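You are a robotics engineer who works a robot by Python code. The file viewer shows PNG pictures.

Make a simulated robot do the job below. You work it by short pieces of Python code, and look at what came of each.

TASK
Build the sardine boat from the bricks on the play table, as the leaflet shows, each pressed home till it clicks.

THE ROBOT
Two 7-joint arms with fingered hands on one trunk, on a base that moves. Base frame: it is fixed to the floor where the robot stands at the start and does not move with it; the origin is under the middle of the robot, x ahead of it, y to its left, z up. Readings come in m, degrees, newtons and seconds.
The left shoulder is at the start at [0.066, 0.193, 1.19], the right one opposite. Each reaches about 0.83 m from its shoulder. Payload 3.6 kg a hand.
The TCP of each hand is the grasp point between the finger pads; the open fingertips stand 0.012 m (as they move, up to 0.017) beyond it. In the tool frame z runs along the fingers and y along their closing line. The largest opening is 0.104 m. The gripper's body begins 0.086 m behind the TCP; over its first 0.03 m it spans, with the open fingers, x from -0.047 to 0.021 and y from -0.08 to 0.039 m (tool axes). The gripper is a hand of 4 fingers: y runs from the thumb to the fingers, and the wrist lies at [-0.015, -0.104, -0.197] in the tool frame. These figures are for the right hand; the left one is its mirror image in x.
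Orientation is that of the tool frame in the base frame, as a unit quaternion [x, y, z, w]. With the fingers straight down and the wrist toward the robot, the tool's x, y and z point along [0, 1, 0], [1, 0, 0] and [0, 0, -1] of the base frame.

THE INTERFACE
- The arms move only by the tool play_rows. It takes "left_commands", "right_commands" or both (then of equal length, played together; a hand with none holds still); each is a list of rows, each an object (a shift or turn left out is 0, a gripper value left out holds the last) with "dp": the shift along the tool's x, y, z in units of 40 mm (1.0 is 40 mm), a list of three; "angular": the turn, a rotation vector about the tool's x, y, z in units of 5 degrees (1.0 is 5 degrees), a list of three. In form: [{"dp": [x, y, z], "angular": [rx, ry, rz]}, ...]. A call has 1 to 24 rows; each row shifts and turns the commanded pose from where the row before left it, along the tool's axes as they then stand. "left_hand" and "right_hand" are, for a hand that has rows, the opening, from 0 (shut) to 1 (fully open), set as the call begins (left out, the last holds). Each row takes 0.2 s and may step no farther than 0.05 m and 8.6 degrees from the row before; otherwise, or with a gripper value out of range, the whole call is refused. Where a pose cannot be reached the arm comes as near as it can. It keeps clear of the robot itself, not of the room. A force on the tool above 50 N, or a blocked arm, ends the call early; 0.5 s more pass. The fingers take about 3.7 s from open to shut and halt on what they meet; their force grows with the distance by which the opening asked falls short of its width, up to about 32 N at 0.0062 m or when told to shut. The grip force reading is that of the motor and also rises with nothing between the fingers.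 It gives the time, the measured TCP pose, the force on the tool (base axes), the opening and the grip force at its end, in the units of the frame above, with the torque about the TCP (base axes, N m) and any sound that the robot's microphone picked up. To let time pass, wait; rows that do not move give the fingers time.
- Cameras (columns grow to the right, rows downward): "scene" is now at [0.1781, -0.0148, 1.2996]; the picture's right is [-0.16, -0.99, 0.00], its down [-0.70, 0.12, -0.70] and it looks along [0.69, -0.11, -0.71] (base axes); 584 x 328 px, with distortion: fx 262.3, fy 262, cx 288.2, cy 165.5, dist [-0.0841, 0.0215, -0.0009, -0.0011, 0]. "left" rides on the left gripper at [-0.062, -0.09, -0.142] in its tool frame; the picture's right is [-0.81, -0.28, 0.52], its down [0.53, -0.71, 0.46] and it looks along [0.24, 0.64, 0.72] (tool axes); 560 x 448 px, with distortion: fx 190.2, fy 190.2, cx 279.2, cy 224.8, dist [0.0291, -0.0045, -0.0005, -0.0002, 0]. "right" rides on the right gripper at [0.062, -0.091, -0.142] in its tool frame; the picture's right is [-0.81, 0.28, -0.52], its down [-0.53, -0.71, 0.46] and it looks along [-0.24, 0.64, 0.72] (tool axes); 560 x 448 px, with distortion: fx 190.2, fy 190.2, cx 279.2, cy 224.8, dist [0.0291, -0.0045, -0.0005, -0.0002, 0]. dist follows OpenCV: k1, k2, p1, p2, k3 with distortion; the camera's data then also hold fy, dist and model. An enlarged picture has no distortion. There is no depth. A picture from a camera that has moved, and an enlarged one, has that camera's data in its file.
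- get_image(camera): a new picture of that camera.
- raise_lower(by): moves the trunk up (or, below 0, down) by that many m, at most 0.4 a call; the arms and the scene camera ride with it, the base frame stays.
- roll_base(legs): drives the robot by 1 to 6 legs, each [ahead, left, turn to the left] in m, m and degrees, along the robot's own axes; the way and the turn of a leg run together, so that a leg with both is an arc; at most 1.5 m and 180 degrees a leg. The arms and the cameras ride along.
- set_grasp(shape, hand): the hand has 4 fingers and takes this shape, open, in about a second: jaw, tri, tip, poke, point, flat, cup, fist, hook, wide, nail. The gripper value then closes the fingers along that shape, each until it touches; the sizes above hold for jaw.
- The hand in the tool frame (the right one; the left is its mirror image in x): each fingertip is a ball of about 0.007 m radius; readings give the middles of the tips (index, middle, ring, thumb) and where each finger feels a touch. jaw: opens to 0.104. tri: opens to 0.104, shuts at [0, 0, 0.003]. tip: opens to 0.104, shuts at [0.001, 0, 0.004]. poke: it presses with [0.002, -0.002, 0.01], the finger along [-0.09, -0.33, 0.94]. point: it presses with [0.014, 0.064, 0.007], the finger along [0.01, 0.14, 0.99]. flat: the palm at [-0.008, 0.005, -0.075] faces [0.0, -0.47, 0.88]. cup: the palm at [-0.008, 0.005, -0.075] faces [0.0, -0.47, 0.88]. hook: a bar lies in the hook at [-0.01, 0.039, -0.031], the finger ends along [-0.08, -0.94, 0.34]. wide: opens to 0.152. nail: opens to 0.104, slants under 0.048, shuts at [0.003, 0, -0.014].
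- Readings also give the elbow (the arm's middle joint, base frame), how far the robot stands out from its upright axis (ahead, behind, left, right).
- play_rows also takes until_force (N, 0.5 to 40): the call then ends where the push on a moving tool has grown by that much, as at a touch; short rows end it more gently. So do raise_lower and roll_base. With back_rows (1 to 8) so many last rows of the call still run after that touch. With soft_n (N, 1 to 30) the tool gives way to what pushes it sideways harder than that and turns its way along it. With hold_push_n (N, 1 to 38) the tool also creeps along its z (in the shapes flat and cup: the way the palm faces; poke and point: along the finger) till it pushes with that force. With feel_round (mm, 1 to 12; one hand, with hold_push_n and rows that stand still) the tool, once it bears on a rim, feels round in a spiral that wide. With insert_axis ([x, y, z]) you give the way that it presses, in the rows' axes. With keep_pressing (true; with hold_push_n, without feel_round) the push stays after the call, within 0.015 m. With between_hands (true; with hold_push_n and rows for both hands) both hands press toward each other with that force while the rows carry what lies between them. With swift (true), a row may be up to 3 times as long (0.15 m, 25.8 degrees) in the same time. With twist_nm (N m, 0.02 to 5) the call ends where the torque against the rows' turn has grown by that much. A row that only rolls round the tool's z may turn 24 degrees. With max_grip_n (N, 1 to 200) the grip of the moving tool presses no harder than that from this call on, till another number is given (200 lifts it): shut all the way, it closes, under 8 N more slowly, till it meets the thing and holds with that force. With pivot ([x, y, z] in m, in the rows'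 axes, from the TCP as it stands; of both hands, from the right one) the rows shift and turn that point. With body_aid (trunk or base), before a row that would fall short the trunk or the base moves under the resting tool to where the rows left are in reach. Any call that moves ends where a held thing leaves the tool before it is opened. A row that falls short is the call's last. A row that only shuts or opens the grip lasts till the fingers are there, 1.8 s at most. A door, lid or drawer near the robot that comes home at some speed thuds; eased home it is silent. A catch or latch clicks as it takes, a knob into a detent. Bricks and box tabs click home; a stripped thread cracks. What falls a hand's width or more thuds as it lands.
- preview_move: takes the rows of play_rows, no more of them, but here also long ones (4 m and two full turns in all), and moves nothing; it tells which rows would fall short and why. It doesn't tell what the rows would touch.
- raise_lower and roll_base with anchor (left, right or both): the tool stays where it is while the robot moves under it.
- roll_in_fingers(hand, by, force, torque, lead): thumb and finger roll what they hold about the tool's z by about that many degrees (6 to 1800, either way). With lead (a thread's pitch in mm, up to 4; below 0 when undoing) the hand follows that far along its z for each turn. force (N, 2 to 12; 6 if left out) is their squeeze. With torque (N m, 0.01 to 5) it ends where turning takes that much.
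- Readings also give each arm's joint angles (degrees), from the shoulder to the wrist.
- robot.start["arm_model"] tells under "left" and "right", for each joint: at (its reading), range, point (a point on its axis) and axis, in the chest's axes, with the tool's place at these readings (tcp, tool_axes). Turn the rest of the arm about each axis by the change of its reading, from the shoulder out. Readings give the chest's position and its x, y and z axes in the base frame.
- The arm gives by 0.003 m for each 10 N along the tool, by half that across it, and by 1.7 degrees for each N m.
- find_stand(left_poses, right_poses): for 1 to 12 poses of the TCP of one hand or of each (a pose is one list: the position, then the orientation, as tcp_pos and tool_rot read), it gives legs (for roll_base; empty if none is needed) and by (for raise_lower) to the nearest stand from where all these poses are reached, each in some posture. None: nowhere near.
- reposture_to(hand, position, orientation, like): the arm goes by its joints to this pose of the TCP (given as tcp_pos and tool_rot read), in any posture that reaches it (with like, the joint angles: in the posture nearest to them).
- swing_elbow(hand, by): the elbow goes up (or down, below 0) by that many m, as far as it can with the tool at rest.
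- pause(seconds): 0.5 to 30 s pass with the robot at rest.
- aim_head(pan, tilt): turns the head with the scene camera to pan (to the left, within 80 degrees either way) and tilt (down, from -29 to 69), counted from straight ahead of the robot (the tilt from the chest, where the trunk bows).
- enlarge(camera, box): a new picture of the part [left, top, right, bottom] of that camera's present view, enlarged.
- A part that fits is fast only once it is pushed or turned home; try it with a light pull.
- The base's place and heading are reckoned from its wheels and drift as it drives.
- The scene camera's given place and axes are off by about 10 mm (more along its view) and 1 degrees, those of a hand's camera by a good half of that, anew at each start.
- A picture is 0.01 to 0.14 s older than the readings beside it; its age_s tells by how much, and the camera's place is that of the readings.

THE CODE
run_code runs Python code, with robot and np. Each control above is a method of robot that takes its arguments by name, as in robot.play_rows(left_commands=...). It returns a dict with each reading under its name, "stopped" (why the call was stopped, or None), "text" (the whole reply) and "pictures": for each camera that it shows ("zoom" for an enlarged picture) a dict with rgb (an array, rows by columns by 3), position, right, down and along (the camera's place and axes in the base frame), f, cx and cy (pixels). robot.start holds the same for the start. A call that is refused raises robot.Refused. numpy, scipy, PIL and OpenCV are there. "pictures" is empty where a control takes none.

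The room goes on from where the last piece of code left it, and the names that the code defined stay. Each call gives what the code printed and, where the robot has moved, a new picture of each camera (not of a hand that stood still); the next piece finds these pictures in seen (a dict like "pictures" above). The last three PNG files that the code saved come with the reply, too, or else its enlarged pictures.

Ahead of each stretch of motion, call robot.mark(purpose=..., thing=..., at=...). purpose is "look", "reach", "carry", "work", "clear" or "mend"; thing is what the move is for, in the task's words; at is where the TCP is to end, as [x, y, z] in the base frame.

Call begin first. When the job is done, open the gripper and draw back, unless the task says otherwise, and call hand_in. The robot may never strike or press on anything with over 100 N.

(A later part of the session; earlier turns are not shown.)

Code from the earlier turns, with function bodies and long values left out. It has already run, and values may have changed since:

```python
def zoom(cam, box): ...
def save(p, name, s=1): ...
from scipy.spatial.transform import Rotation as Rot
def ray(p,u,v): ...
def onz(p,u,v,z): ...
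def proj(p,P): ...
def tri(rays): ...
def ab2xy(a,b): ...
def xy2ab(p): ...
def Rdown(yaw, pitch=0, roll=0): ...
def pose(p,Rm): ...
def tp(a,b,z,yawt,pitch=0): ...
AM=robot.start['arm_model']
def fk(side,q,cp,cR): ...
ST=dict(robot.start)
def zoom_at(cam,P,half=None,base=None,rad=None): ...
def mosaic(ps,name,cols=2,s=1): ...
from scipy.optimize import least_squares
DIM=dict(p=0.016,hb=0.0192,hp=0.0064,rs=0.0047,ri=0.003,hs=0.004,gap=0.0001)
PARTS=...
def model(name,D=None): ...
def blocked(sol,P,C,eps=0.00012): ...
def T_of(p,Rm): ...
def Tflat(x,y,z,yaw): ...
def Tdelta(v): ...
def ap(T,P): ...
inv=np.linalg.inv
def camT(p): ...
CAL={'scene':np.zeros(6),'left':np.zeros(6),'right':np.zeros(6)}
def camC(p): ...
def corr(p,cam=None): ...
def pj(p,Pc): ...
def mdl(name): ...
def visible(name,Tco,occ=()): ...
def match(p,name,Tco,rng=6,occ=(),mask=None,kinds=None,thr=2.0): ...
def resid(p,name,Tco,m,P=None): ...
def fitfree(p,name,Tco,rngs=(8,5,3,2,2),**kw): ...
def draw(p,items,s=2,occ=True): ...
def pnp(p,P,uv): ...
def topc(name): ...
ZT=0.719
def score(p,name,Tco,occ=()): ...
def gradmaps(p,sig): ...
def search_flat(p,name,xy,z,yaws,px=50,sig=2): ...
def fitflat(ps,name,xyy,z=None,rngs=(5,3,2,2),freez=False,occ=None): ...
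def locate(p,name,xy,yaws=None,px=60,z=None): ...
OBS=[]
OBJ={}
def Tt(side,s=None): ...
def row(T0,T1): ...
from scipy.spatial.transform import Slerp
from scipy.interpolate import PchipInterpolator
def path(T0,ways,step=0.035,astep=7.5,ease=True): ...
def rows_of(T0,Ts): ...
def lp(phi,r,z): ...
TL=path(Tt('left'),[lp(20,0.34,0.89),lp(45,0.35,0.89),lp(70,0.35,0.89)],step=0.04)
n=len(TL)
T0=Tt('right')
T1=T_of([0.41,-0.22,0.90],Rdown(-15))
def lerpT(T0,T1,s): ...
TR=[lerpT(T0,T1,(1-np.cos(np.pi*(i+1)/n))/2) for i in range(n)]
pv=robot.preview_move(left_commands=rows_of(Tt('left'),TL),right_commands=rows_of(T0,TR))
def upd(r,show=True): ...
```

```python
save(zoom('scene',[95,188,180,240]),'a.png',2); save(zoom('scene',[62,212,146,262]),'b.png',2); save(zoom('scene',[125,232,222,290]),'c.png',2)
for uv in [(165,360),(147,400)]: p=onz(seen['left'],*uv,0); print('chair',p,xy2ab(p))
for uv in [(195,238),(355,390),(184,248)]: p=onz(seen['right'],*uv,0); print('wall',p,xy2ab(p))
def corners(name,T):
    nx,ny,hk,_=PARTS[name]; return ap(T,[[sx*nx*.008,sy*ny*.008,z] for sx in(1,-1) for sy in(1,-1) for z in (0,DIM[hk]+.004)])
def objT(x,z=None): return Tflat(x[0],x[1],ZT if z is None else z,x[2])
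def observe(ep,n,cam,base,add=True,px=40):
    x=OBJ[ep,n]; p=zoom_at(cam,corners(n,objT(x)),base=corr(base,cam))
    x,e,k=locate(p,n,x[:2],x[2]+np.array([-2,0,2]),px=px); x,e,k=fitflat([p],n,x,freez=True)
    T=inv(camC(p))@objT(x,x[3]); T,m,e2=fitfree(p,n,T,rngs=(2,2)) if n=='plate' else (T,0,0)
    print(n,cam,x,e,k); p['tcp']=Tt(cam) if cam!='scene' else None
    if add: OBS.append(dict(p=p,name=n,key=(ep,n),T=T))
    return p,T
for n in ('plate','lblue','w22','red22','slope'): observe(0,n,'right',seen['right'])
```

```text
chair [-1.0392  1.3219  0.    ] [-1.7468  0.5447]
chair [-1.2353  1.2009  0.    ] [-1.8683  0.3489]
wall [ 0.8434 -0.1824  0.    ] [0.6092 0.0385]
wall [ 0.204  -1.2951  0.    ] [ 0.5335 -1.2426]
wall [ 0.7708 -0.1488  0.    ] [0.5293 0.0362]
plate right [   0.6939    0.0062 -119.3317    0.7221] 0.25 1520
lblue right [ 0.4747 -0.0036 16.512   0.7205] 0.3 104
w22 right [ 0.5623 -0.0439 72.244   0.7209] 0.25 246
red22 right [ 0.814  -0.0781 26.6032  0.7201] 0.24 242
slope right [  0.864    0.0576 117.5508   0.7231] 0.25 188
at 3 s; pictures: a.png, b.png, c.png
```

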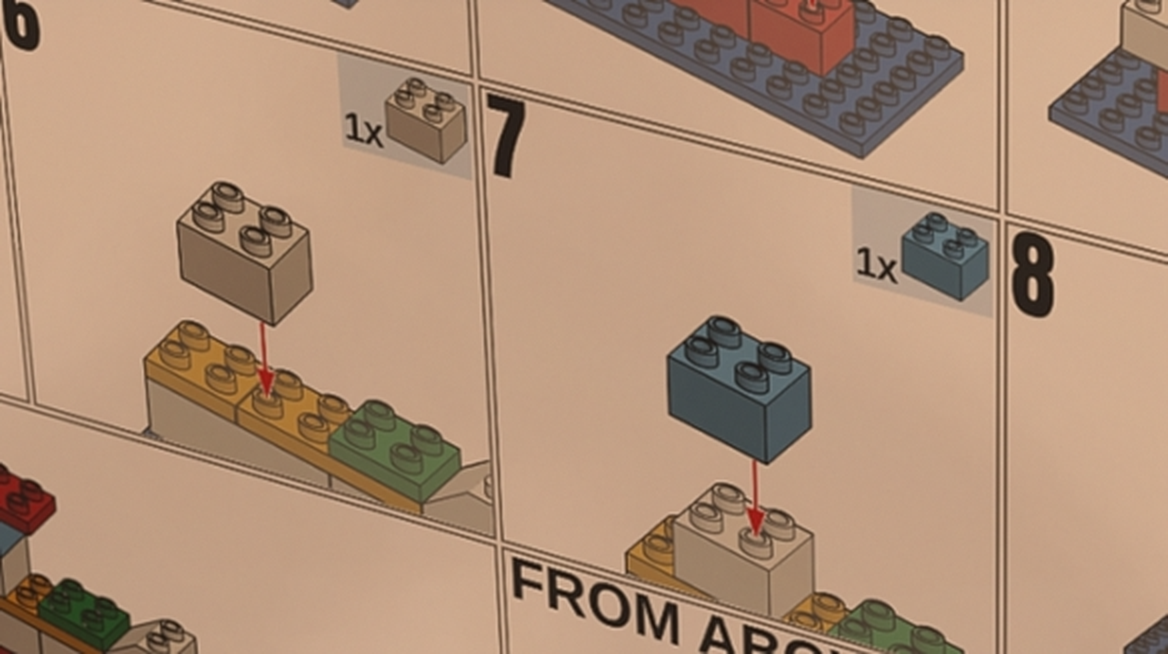

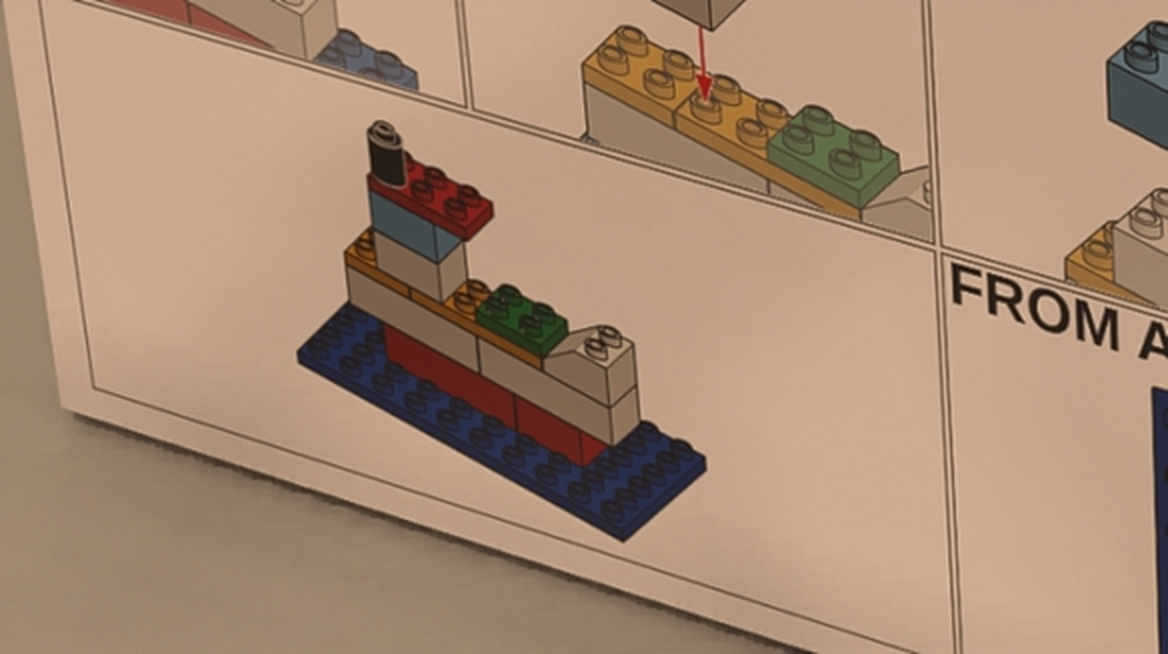

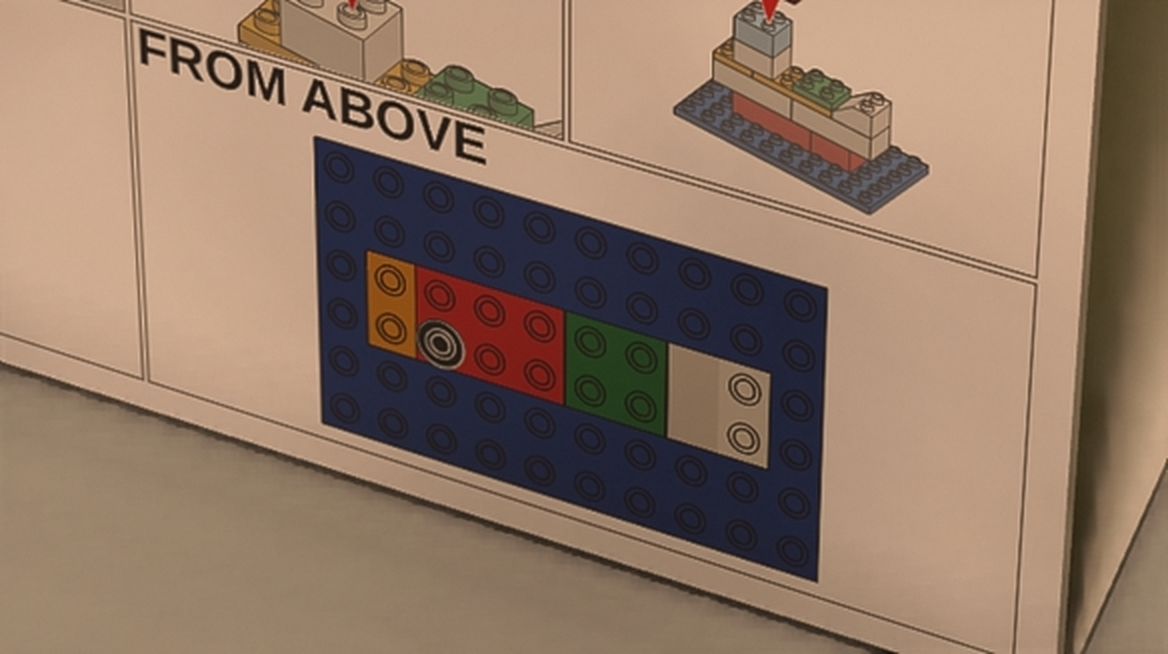

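```python
OBS=[o for i,o in enumerate(OBS) if i!=len(OBS)-4]
goal=ab2xy(0.22,-0.19); H=np.radians(71.5)
V=np.array([[np.sin(H),-(1-np.cos(H))],[1-np.cos(H),np.sin(H)]])/H
leg=np.linalg.solve(V,goal); print(goal,leg)
def R2(h): return np.array([[np.cos(h),-np.sin(h)],[np.sin(h),np.cos(h)]])
for s in np.linspace(0.001,1,9):
    h=H*s; c=np.array([[np.sin(h),-(1-np.cos(h))],[1-np.cos(h),np.sin(h)]])/H@leg
    print(round(s,2),*[ (n,xy2ab(c+R2(h)@np.array(p)).round(2)) for n,p in [('c',(0,0)),('tcp',(.41,-.22)),('cam',(.34,-.135)),('elb',(.116,-.33)),('lfoot',(.09,.11)),('ltcp',(.22,.5))]])
print('other reading',xy2ab(leg))
```

```text
[ 0.3931 -0.2132] [ 0.2077 -0.4301]
0.0 ('c', array([-0.23, -0.17])) ('tcp', array([ 0.24, -0.19])) ('cam', array([ 0.14, -0.14])) ('elb', array([ 0.02, -0.42])) ('lfoot', array([-0.2 , -0.04])) ('ltcp', array([-0.25,  0.37]))
0.13 ('c', array([-0.18, -0.21])) ('tcp', array([ 0.28, -0.15])) ('cam', array([ 0.18, -0.12])) ('elb', array([ 0.11, -0.41])) ('lfoot', array([-0.17, -0.07])) ('ltcp', array([-0.29,  0.33]))
0.25 ('c', array([-0.12, -0.23])) ('tcp', array([ 0.32, -0.1 ])) ('cam', array([ 0.21, -0.09])) ('elb', array([ 0.19, -0.39])) ('lfoot', array([-0.14, -0.09])) ('ltcp', array([-0.32,  0.28]))
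0.38 ('c', array([-0.06, -0.25])) ('tcp', array([ 0.36, -0.05])) ('cam', array([ 0.25, -0.06])) ('elb', array([ 0.27, -0.35])) ('lfoot', array([-0.1 , -0.11])) ('ltcp', array([-0.33,  0.23]))
0.5 ('c', array([-0.01, -0.25])) ('tcp', array([0.38, 0.01])) ('cam', array([ 0.27, -0.02])) ('elb', array([ 0.34, -0.31])) ('lfoot', array([-0.06, -0.12])) ('ltcp', array([-0.35,  0.17]))
0.63 ('c', array([ 0.05, -0.25])) ('tcp', array([0.39, 0.07])) ('cam', array([0.29, 0.03])) ('elb', array([ 0.4 , -0.25])) ('lfoot', array([-0.02, -0.13])) ('ltcp', array([-0.35,  0.12]))
0.75 ('c', array([ 0.11, -0.24])) ('tcp', array([0.4 , 0.13])) ('cam', array([0.3 , 0.07])) ('elb', array([ 0.46, -0.18])) ('lfoot', array([ 0.02, -0.13])) ('ltcp', array([-0.34,  0.06]))
0.88 ('c', array([ 0.17, -0.22])) ('tcp', array([0.39, 0.19])) ('cam', array([0.31, 0.12])) ('elb', array([ 0.5 , -0.11])) ('lfoot', array([ 0.06, -0.13])) ('ltcp', array([-0.33,  0.01]))
1.0 ('c', array([ 0.22, -0.19])) ('tcp', array([0.38, 0.25])) ('cam', array([0.31, 0.17])) ('elb', array([ 0.53, -0.03])) ('lfoot', array([ 0.1 , -0.12])) ('ltcp', array([-0.31, -0.04]))
other reading [ 0.1508 -0.4668]
at 3 s; pictures: none, as the robot has not moved
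```

```python
e=goal+R2(H)@np.array([.41,-.22])
robot.mark(purpose='reach',thing='bricks on the play table',at=[float(e[0]),float(e[1]),0.9])
r=upd(robot.roll_base(legs=[[float(leg[0]),float(leg[1]),71.5]]))
print(xy2ab(r['robot x, y, heading']))
```

```text
time_s: 10.4
right_tcp_pos: [0.6925, -0.0259, 0.9018]
right_tool_rot: [0.456, 0.89, 0.0, -0.001]
right_wrist_force: [1.0, -0.2, -0.3]
right_wrist_torque: [0.02, 0.02, 0.01]
right_opening: 0.1036
right_grip_force: 0.1
right_shape: jaw
right_fingertips: [[0.006, 0.0587, 0.0025], [-0.0119, 0.059, 0.004], [-0.0274, 0.0592, 0.0005], [-0.0004, -0.0591, 0.0018]]
right_joint angles: [30.1, 14.9, -3.1, 140.8, 2.3, -108.8, 23.2]
right_elbow: [0.5447, -0.2858, 0.8905]
trunk travel left (down, up): [-0.422, 0.114]
robot x, y, heading: [0.2618, -0.2008, 50.6]
stands out: [0.483, 0.26, 0.583, 0.33]
chest position: [0.2935, -0.1667, 1.1984]
chest axes: [[0.5687, 0.693, -0.4432], [-0.773, 0.6344, 0.0], [0.2811, 0.3426, 0.8964]]
head pan, tilt: [-9.4, 45.6]
stops so far: 1
stopped in leg 1: the robot was blocked (the scanner: something stands in the base's way); the commanded pose is now the measured one
[ 0.097  -0.2375]
at 10 s; pictures: scene, right, left
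```

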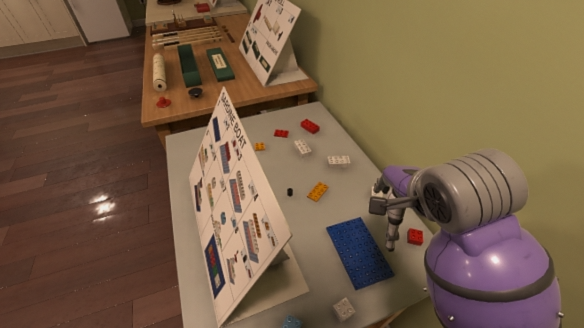

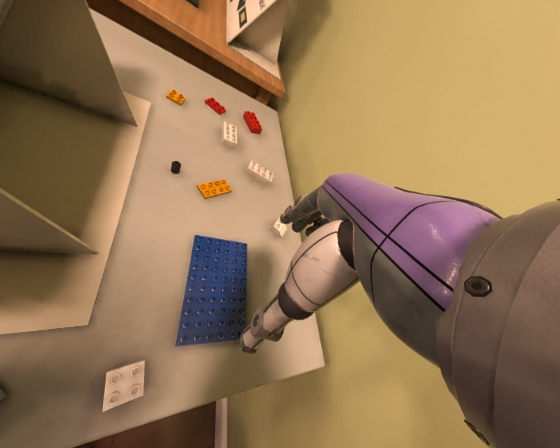

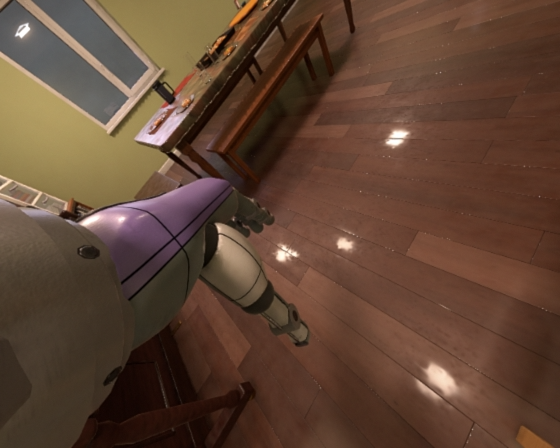

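```python
for uv in [(247,392),(170,330),(130,345),(215,447),(520,440),(255,190),(330,75)]: p=onz(seen['left'],*uv,0); print(uv,p,xy2ab(p))
for n,uv in [('or22',(176,97)),('red23',(216,105)),('red24',(252,122)),('w24b',(230,134)),('black',(176,167)),('or24',(214,188))]:
    p=onz(seen['right'],*uv,0.725); print(n,p,xy2ab(p))
save(seen['left'],'a.png',2); save(zoom('left',[70,290,270,448]),'b.png',2); print(seen['left']['position'])
```

```text
(247, 392) [-0.6527 -0.122   0.    ] [-0.7566 -0.575 ]
(170, 330) [-1.5108  0.0108  0.    ] [-1.5838 -0.8391]
(130, 345) [-1.9981 -0.1865  0.    ] [-1.9318 -1.2331]
(215, 447) [-0.779  -0.3669  0.    ] [-0.7604 -0.8506]
(520, 440) [0.3169 0.065  0.    ] [0.0277 0.0249]
(255, 190) [-1.023   1.2683  0.    ] [-1.7083  0.504 ]
(330, 75) [-0.3936  2.6163  0.    ] [-1.7466  1.9912]
or22 [0.7982 0.4252 0.725 ] [0.2977 0.562 ]
red23 [0.8979 0.4215 0.725 ] [0.3886 0.6033]
red24 [0.9915 0.3736 0.725 ] [0.4937 0.6021]
w24b [0.888  0.3206 0.725 ] [0.4247 0.5085]
black [0.7208 0.2275 0.725 ] [0.3166 0.3506]
or24 [0.7714 0.1702 0.725 ] [0.3875 0.3219]
[0.1101 0.2391 1.0323]
at 10 s; pictures: a.png, b.png
```

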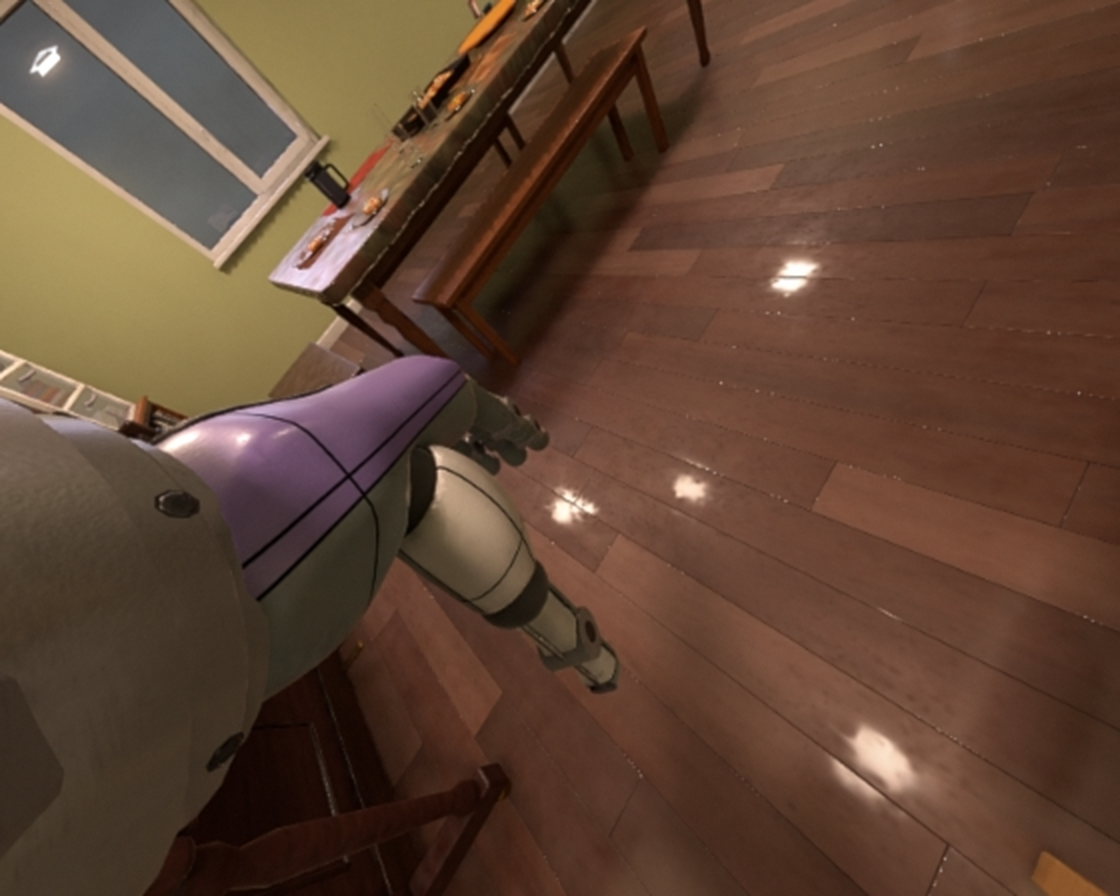

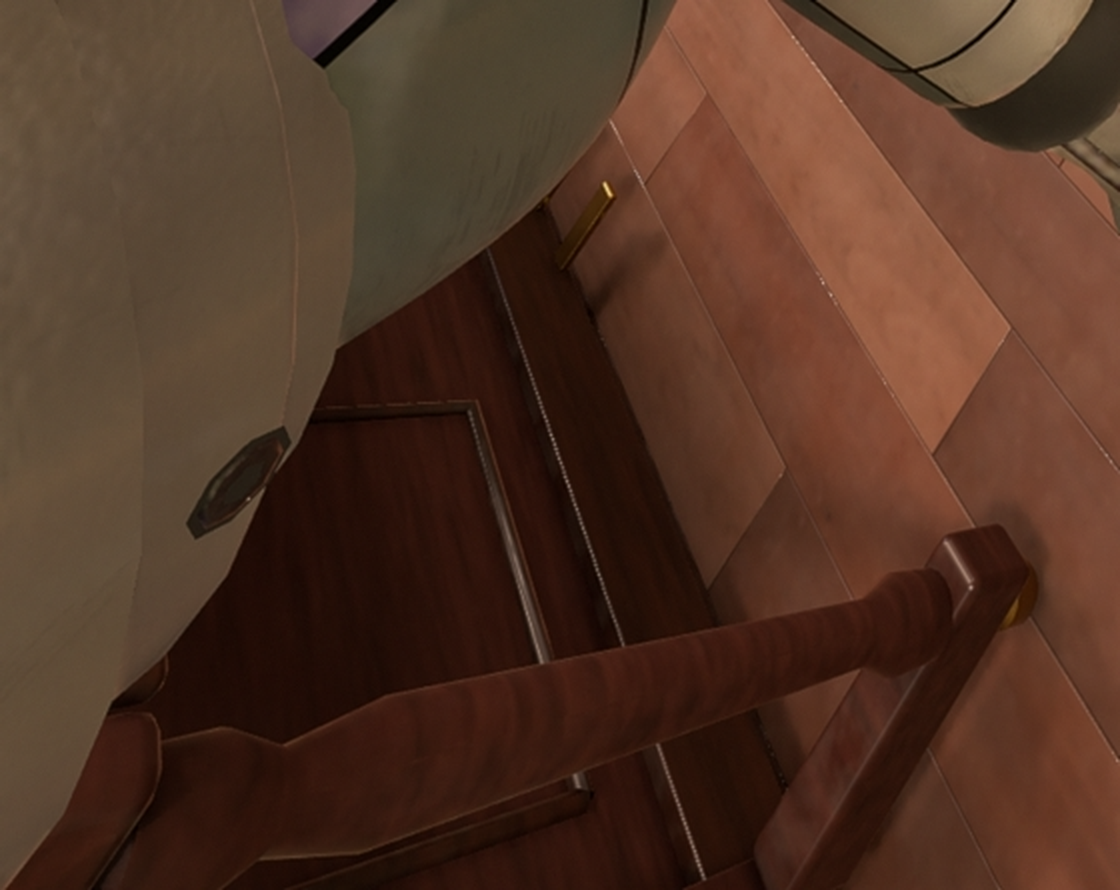

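```python
SR=corr(seen['right'],'right'); SS=corr(seen['scene'],'scene'); ims=[]
for n,uv in [('or22',(176,97)),('red23',(216,105)),('red24',(252,121)),('w24b',(230,133)),('black',(176,167)),('or24',(214,188)),('w24a',(261,170)),('w22',(124,385)),('plate',(217,292))]:
    h=DIM[PARTS[n][2]]; xy=onz(SR,*uv,ZT+h*0.8)[:2]
    if n=='plate': xy=onz(SR,217,287,ZT+h)[:2]
    yw=OBJ[0,n][2] if (0,n) in OBJ else 0
    p=zoom_at('right',corners(n,objT([*xy,yw])),base=SR)
    x,e,k=locate(p,n,xy,yw+np.arange(-4,5,2) if (0,n) in OBJ else None); x,e,k=fitflat([p],n,x,freez=n!='black'); OBJ[1,n]=x[:3]
    T=inv(camC(p))@objT(x,x[3]); print(n,x,e,k,xy2ab(x),x[2]+26.5); ims.append(draw(p,[(n,T)],1))
    p['tcp']=Tt('right'); OBS.append(dict(p=p,name=n,key=(1,n),T=T))
mosaic(ims,'a.png',3)
ims=[]
for n in ('or22','red23','red24','w24b','or24','w24a','w22','plate','red22'):
    if n=='red22': OBJ[1,n]=np.r_[onz(SS,415,235,ZT+.018)[:2],26]
    p,T=observe(1,n,'scene',seen['scene']); ims.append(draw(p,[(n,T)],1))
mosaic(ims,'b.png',3)
```

```text
or22 [ 0.7995  0.4271 50.9355  0.7193] 0.24 228 [0.298  0.5644] 77.43548239526723
red23 [  0.8961   0.4197 120.7703   0.7201] 0.25 320 [0.3877 0.6009] 147.27025346912734
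red24 [ 0.987   0.3666 84.1354  0.7188] 0.26 417 [0.4928 0.5939] 110.6354100939796
w24b [ 0.878   0.31   63.3801  0.7208] 0.25 427 [0.4205 0.4946] 89.8801119455988
black [ 0.7184  0.2237 -4.3918  0.719 ] 0.38 74 [0.3161 0.3462] 22.10817561694055
or24 [0.7748 0.1705 5.0879 0.7192] 0.25 417 [0.3903 0.3237] 31.587934796718045
w24a [  0.9028   0.1895 134.1295   0.7199] 0.24 424 [0.4965 0.3978] 160.62945544227296
w22 [ 0.5636 -0.054  71.0337  0.719 ] 0.59 226 [0.3015 0.0286] 97.53365112737443
plate [   0.6965   -0.007  -120.7043    0.7189] 0.26 1550 [0.3996 0.1299] -94.20426905957153
or22 scene [ 0.8123  0.4234 50.6563  0.7222] 0.25 236
red23 scene [  0.9064   0.4127 120.7536   0.7272] 0.25 319
red24 scene [ 0.9982  0.3598 84.1493  0.7255] 0.25 422
w24b scene [ 0.8866  0.3027 63.2223  0.7296] 0.25 423
or24 scene [0.7822 0.163  4.8665 0.7292] 0.25 420
w24a scene [  0.9098   0.1813 134.1812   0.7309] 0.25 414
w22 scene [ 0.5694 -0.0604 70.5497  0.7305] 0.25 249
plate scene [   0.7066   -0.014  -120.7954    0.7219] 0.64 1501
red22 scene [ 0.8193 -0.1027 24.9657  0.7292] 0.25 248
at 10 s; pictures: a.png, b.png
```

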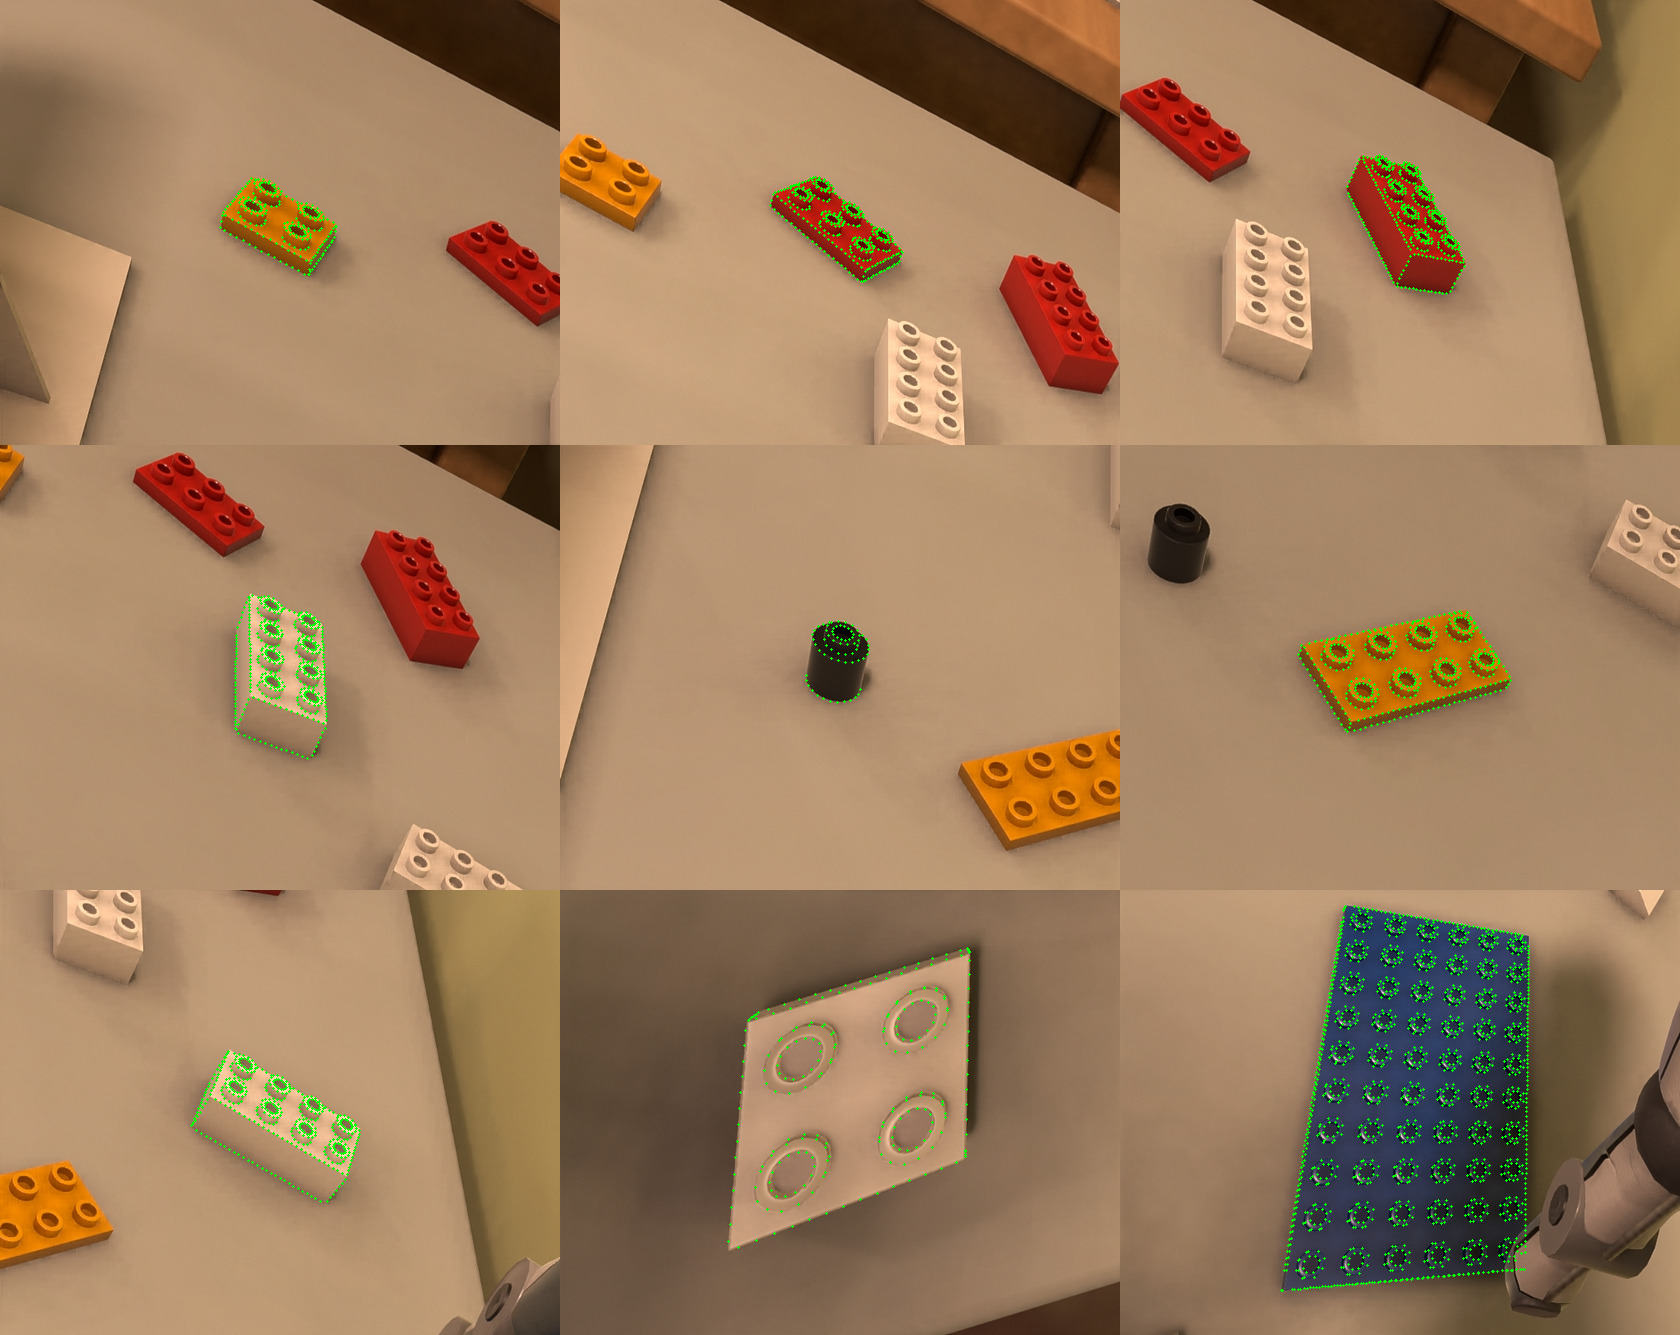

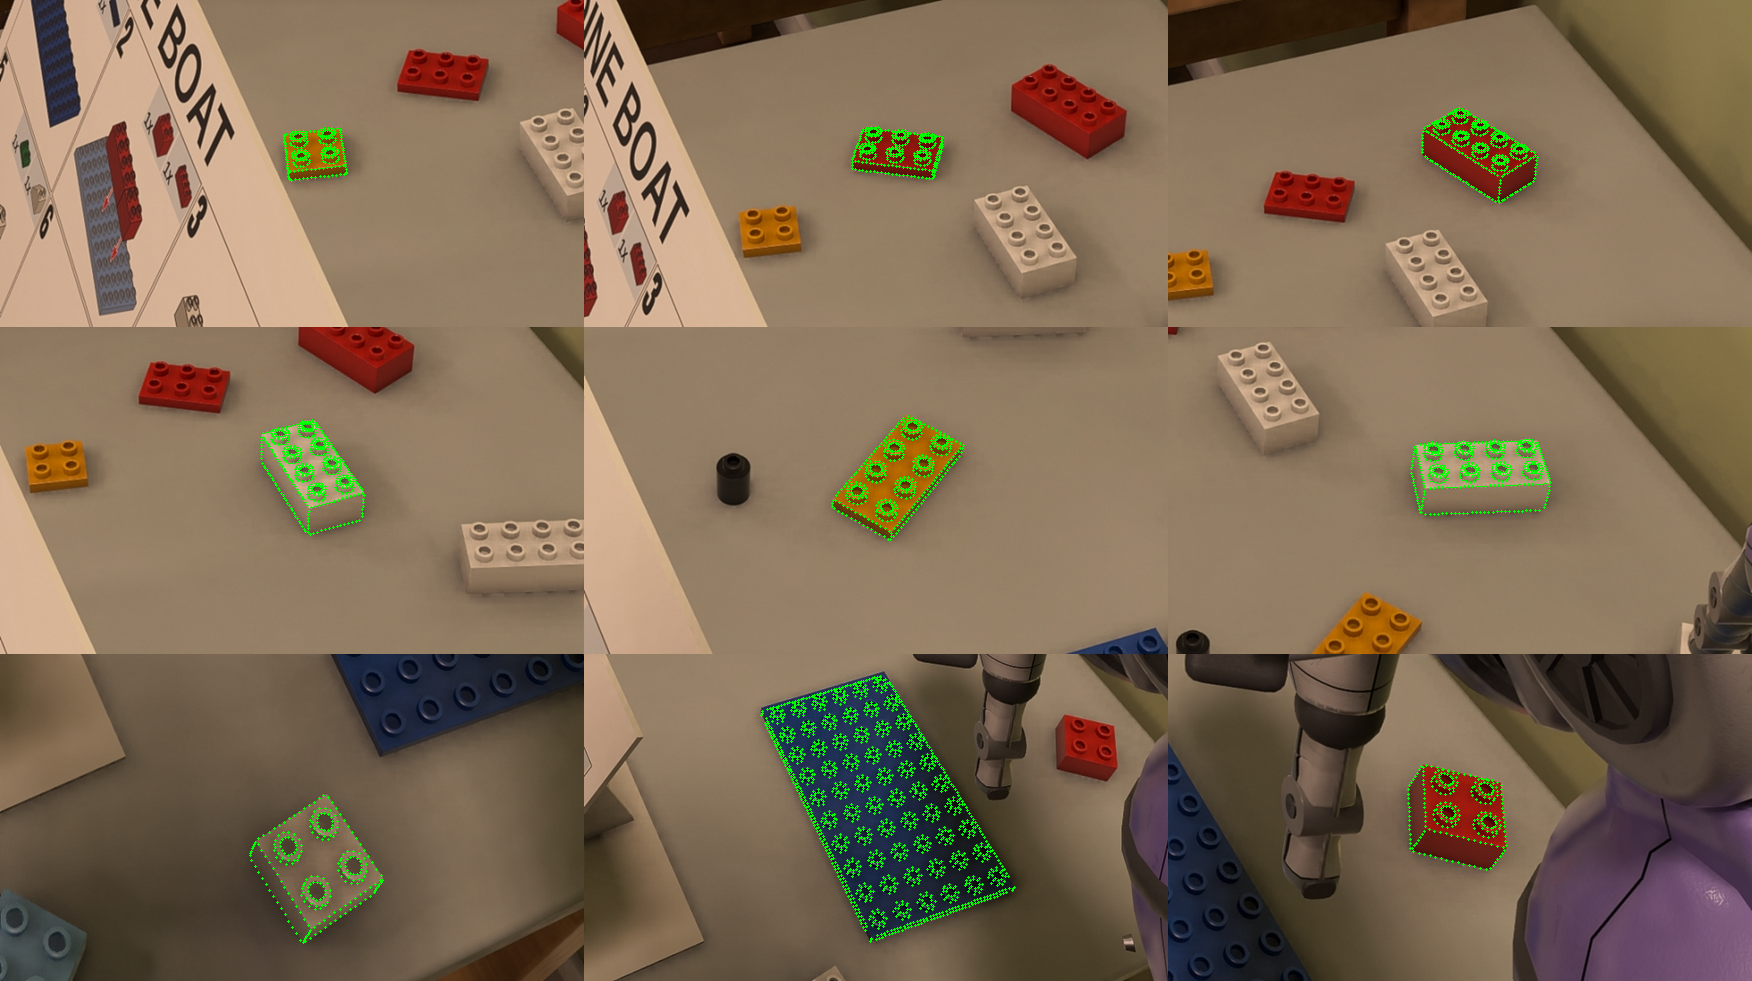

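```python
def vec(T): return np.r_[T[:3,3]*1e3,Rot.from_matrix(T[:3,:3]).as_rotvec(degrees=True)]
def finish(o,rngs=(3,2,1.5,1.5),sig=2.0,occ=()):
    T,m,e=fitfree(o['p'],o['name'],o['T'],rngs=rngs,occ=occ); r0=resid(o['p'],o['name'],T,m); w=1/(1+(r0/0.5)**2)
    J=np.array([(resid(o['p'],o['name'],T@Tdelta(d*0.01),m)-r0)/0.01 for d in np.eye(6)]).T*np.sqrt(w)[:,None]
    o['T']=T;o['e']=e;o['L']=np.linalg.cholesky(J.T@J/sig**2+1e-6*np.eye(6)).T
    o['view']=(o['key'][0],o['p']['cam'])+tuple(np.round(o['p']['position'],3)); return o
for o in OBS:
    finish(o,rngs=(4,3,2,1.5,1.5))
    if o['e']>0.3: print('poor',o['key'],o['p']['cam'],o['e'])
WOBJ={}
for (ep,n),x in sorted(OBJ.items()): WOBJ.setdefault(n,np.array(x,float))
EP={0:np.zeros(3),1:np.zeros(3)}   # drift: base_ep = D(ep) @ world
CEN=np.array([0.7,0,0])
def Dep(v): return T_of(CEN,np.eye(3))@Tflat(v[0]*1e-3,v[1]*1e-3,0,v[2])@T_of(-CEN,np.eye(3))
def bundle(obs,show=True,sv=(0.6,0.08)):
    global ZT
    obs=[o for o in obs if o['e']<0.45 and o['name']!='black']
    cams=['scene','left','right']; names=sorted({o['key'][1] for o in obs}); eps=sorted({o['key'][0] for o in obs}-{0}); views=sorted({o['view'] for o in obs})
    i0=19;i1=i0+3*len(names);i2=i1+3*len(eps)
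    x0=np.r_[np.concatenate([CAL[c] for c in cams]),0,np.zeros(3*len(names)),np.concatenate([EP[e] for e in eps]),np.zeros(6*len(views))]
    CT=[camT(o['p']) for o in obs]
    pri=np.r_[[1/7,1/7,1/10],[1/.7]*3,([1/4]*3+[1/.4]*3)*2]
    def idx(o):
        c=cams.index(o['p']['cam']);n=names.index(o['key'][1]);v=views.index(o['view'])
        return np.r_[6*c+np.arange(6),18,i0+3*n+np.arange(3),i2+6*v+np.arange(6),(i1+3*eps.index(o['key'][0])+np.arange(3)) if o['key'][0] else []].astype(int)
    ID=[idx(o) for o in obs]
    def ro(k,y):
        o=obs[k];w=WOBJ[o['key'][1]]; W=Tflat(w[0]+y[7]*1e-3,w[1]+y[8]*1e-3,ZT+y[6]*1e-3,w[2]+y[9])
        if len(y)>16: W=Dep(y[16:])@W
        return o['L']@vec(inv(o['T'])@inv(CT[k]@Tdelta(y[:6])@Tdelta(y[10:16]))@W)
    x=x0.copy(); Pr=np.zeros(len(x))+1e-4;Pr[:18]=pri;Pr[i2:]=np.tile([1/sv[0]]*3+[1/sv[1]]*3,len(views))
    for it in range(6):
        Hh=np.diag(Pr**2);g=Pr**2*x;chi=[]
        for k in range(len(obs)):
            y=x[ID[k]];r=ro(k,y);J=np.array([(ro(k,y+d*1e-3)-r)/1e-3 for d in np.eye(len(y))]).T
            w=1 if it<2 else 1/(1+r@r/16); chi.append(np.linalg.norm(r))
            Hh[np.ix_(ID[k],ID[k])]+=w*J.T@J;g[ID[k]]+=w*J.T@r
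        x=x-np.linalg.solve(Hh,g)
    sd=np.sqrt(np.diag(inv(Hh)))
    for i,c in enumerate(cams): CAL[c]=x[6*i:6*i+6]
    ZT+=x[18]*1e-3
    for i,n in enumerate(names): WOBJ[n]=WOBJ[n]+x[i0+3*i:i0+3*i+3]*[1e-3,1e-3,1]
    for i,e in enumerate(eps): EP[e]=x[i1+3*i:i1+3*i+3]
    if show:
        for i,c in enumerate(cams): print(c,CAL[c].round(2),sd[6*i:6*i+6].round(2))
        print('ZT',round(ZT,5),sd[18].round(2),{e:v.round(2) for e,v in EP.items()}); print('chi',np.round(chi,1)[-40:])
        for i,v in list(enumerate(views))[-8:]: print(v[:2],x[i2+6*i:i2+6*i+6].round(2))
bundle(OBS)
for n,x in WOBJ.items(): print(n,xy2ab(x),round(x[2]+26.5,1))
```

```text
poor (0, 'green') left 0.31182203413583437
poor (1, 'w22') right 0.4678512803175557
scene [-7.57  4.58  9.98 -0.02 -0.31  0.2 ] [2.11 2.43 2.51 0.07 0.18 0.19]
left [-1.86 -0.37 -2.8  -0.23  0.31 -0.09] [2.32 2.36 2.54 0.15 0.18 0.21]
right [-1.79 -4.58  2.79 -0.24  0.15  0.  ] [2.28 2.21 2.46 0.14 0.12 0.18]
ZT 0.71862 2.7 {0: array([0., 0., 0.]), 1: array([-1.69, -8.59, -1.4 ])}
chi [1.7 4.6 2.  1.2 0.8 1.3 1.8 1.  1.1 1.5 1.6 1.5 3.2 0.9 1.5 1.2 1.2 2.4 0.8 1.3 1.4 1.3 1.2 1.1 1.  1.9 0.6 1.3 1.  1.3 1.5 1.2 1.7 1.  2.  1.2 1.2 1.5 1.4]
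(0, 'left') [-0.04 -0.01 -0.06 -0.01  0.01 -0.  ]
(0, 'right') [-0.77  0.47  0.09  0.05 -0.04 -0.  ]
(0, 'right') [ 0.38 -0.27  0.43 -0.07  0.07 -0.01]
(0, 'scene') [-0.04  0.12  0.15  0.01 -0.   -0.  ]
(1, 'right') [ 0.35 -0.3  -0.45  0.01 -0.01  0.02]
(1, 'scene') [-0.01 -0.08 -0.11 -0.01 -0.    0.  ]
green [0.0461 0.0456] 77.5
lblue [0.1934 0.0481] 42.8
plate [0.3971 0.1426] -93.0
red22 [0.5399 0.1184] 52.9
red24 [0.4797 0.6062] 111.9
slope [0.5276 0.2648] 143.8
w22 [0.3008 0.0391] 98.5
w24a [0.4885 0.4129] 161.9
black [0.3161 0.3462] 22.1
or22 [0.2864 0.5732] 78.5
or24 [0.3837 0.3359] 32.8
red23 [0.3753 0.6127] 148.5
w24b [0.4105 0.5088] 91.1
at 10 s; pictures: none, as the robot has not moved
```

```python
RNG=np.array(AM['right']['range'])
def ik(T,cp,cR,q0,q2=None,w0=0.0):
    def f(q):
        t,Rt,pts,_=fk('right',q,cp,cR)
        r=np.r_[(t-T[:3,3])*1000,Rot.from_matrix(Rt@T[:3,:3].T).as_rotvec(degrees=True)*3]
        return np.r_[r,(q[1]-q2)*0.3] if q2 is not None else np.r_[r,(q-q0)*0.01]
    s=least_squares(f,np.clip(q0,RNG[:,0]+.1,RNG[:,1]-.1),bounds=(RNG[:,0],RNG[:,1]),max_nfev=40)
    return s.x,np.linalg.norm(s.fun[:6]),fk('right',s.x,cp,cR)[2]
def chest(a,b,h,by):
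    Rz=Rot.from_euler('z',h,degrees=True).as_matrix()
    return np.array([a,b,0])+Rz@[0.048-0.22*by,0,1.199+by], Rz@Rot.from_euler('y',26.3-40*by,degrees=True).as_matrix()
cases={'pl red22':(.395,.11,.74,177),'pl w24':(.399,.175,.76,177),'pl slope up':(.394,.095,.81,177),'pl red23 up':(.398,.167,.835,177),'red22':(.54,.118,.735,53)}
for stand in [(0.26,-0.17,110,0),(0.26,-0.17,110,0.1),(0.24,-0.19,100,0.0)]:
    print(stand); c,cr=chest(*stand)
    for n,(a,b,z,yw) in cases.items():
        out=[]; q=np.array([10,15,0,125,0,-90,-60 if yw>100 else 50.])
        for q2 in (5,15,25,35):
            q,e,pts=ik(T_of([a,b,z],Rdown(yw)),c,cr,q,q2); out.append('q2=%d e=%.0f elb=%s q4=%d q6=%d'%(q[1],e,pts[3].round(2),q[3],q[5]))
        print('  ',n,' | '.join(out))
save(zoom('right',[170,330,330,448]),'a.png',2); save(zoom('right',[0,0,420,336]),'b.png',2); save(seen['scene'],'c.png',2)
```

```text
(0.26, -0.17, 110, 0)
   pl red22 q2=5 e=0 elb=[ 0.51 -0.17  0.92] q4=129 q6=-93 | q2=15 e=0 elb=[ 0.56 -0.16  0.94] q4=129 q6=-83 | q2=25 e=0 elb=[ 0.61 -0.15  0.96] q4=129 q6=-74 | q2=34 e=0 elb=[ 0.64 -0.13  0.99] q4=129 q6=-64
   pl w24 q2=5 e=0 elb=[ 0.48 -0.1   0.89] q4=123 q6=-105 | q2=14 e=0 elb=[ 0.54 -0.1   0.91] q4=123 q6=-95 | q2=25 e=0 elb=[ 0.59 -0.09  0.93] q4=123 q6=-85 | q2=35 e=0 elb=[ 0.63 -0.08  0.96] q4=123 q6=-75
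   pl slope up q2=5 e=0 elb=[ 0.51 -0.17  0.92] q4=142 q6=-103 | q2=14 e=0 elb=[ 0.56 -0.17  0.94] q4=142 q6=-92 | q2=24 e=0 elb=[ 0.61 -0.16  0.97] q4=142 q6=-82 | q2=35 e=0 elb=[ 0.65 -0.14  1.01] q4=142 q6=-71
   pl red23 up q2=8 e=0 elb=[ 0.5  -0.08  0.89] q4=135 q6=-114 | q2=15 e=0 elb=[ 0.53 -0.08  0.9 ] q4=135 q6=-108 | q2=24 e=0 elb=[ 0.59 -0.08  0.93] q4=135 q6=-97 | q2=35 e=0 elb=[ 0.63 -0.07  0.96] q4=135 q6=-86
   red22 q2=5 e=0 elb=[ 0.53 -0.25  0.99] q4=136 q6=-60 | q2=14 e=0 elb=[ 0.58 -0.24  1.01] q4=136 q6=-63 | q2=24 e=0 elb=[ 0.63 -0.21  1.03] q4=136 q6=-66 | q2=34 e=0 elb=[ 0.66 -0.18  1.05] q4=136 q6=-69
(0.26, -0.17, 110, 0.1)
   pl red22 q2=5 e=0 elb=[ 0.5  -0.16  1.  ] q4=106 q6=-80 | q2=15 e=0 elb=[ 0.55 -0.15  1.02] q4=106 q6=-71 | q2=25 e=0 elb=[ 0.59 -0.13  1.04] q4=106 q6=-62 | q2=35 e=0 elb=[ 0.63 -0.11  1.06] q4=106 q6=-52
   pl w24 q2=5 e=0 elb=[ 0.48 -0.1   0.99] q4=102 q6=-90 | q2=14 e=0 elb=[ 0.53 -0.1   1.  ] q4=102 q6=-81 | q2=25 e=0 elb=[ 0.58 -0.09  1.02] q4=102 q6=-71 | q2=35 e=0 elb=[ 0.62 -0.07  1.04] q4=102 q6=-61
   pl slope up q2=5 e=0 elb=[ 0.51 -0.18  1.02] q4=123 q6=-88 | q2=15 e=0 elb=[ 0.56 -0.18  1.03] q4=123 q6=-79 | q2=25 e=0 elb=[ 0.61 -0.16  1.06] q4=123 q6=-70 | q2=34 e=0 elb=[ 0.65 -0.13  1.08] q4=123 q6=-60
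   pl red23 up q2=5 e=0 elb=[ 0.49 -0.11  0.99] q4=117 q6=-101 | q2=14 e=0 elb=[ 0.54 -0.11  1.  ] q4=117 q6=-91 | q2=25 e=0 elb=[ 0.59 -0.1   1.03] q4=117 q6=-81 | q2=34 e=0 elb=[ 0.63 -0.08  1.05] q4=117 q6=-71
   red22 q2=5 e=0 elb=[ 0.53 -0.24  1.05] q4=114 q6=-49 | q2=14 e=0 elb=[ 0.57 -0.22  1.06] q4=114 q6=-53 | q2=25 e=0 elb=[ 0.61 -0.19  1.08] q4=114 q6=-58 | q2=34 e=0 elb=[ 0.65 -0.16  1.09] q4=114 q6=-62
(0.24, -0.19, 100, 0.0)
   pl red22 q2=5 e=0 elb=[ 0.47 -0.16  0.89] q4=122 q6=-103 | q2=15 e=0 elb=[ 0.52 -0.17  0.9 ] q4=122 q6=-94 | q2=24 e=0 elb=[ 0.57 -0.16  0.92] q4=122 q6=-84 | q2=35 e=0 elb=[ 0.61 -0.15  0.95] q4=122 q6=-75
   pl w24 q2=5 e=0 elb=[ 0.46 -0.09  0.88] q4=115 q6=-110 | q2=15 e=0 elb=[ 0.51 -0.1   0.89] q4=115 q6=-101 | q2=25 e=0 elb=[ 0.56 -0.1   0.91] q4=115 q6=-92 | q2=34 e=0 elb=[ 0.6  -0.09  0.93] q4=115 q6=-82
   pl slope up q2=5 e=0 elb=[ 0.47 -0.16  0.89] q4=135 q6=-114 | q2=15 e=0 elb=[ 0.52 -0.16  0.9 ] q4=135 q6=-104 | q2=24 e=0 elb=[ 0.57 -0.16  0.93] q4=135 q6=-94 | q2=34 e=0 elb=[ 0.62 -0.16  0.96] q4=135 q6=-84
   pl red23 up q2=13 e=0 elb=[ 0.5  -0.07  0.89] q4=126 q6=-114 | q2=15 e=0 elb=[ 0.51 -0.08  0.89] q4=126 q6=-113 | q2=24 e=0 elb=[ 0.56 -0.08  0.91] q4=126 q6=-103 | q2=34 e=0 elb=[ 0.6  -0.08  0.94] q4=126 q6=-93
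   red22 q2=5 e=0 elb=[ 0.49 -0.26  0.94] q4=133 q6=-65 | q2=15 e=0 elb=[ 0.54 -0.26  0.95] q4=133 q6=-67 | q2=24 e=0 elb=[ 0.58 -0.25  0.97] q4=133 q6=-69 | q2=34 e=0 elb=[ 0.62 -0.22  0.99] q4=133 q6=-71
at 10 s; pictures: a.png, b.png, c.png
```

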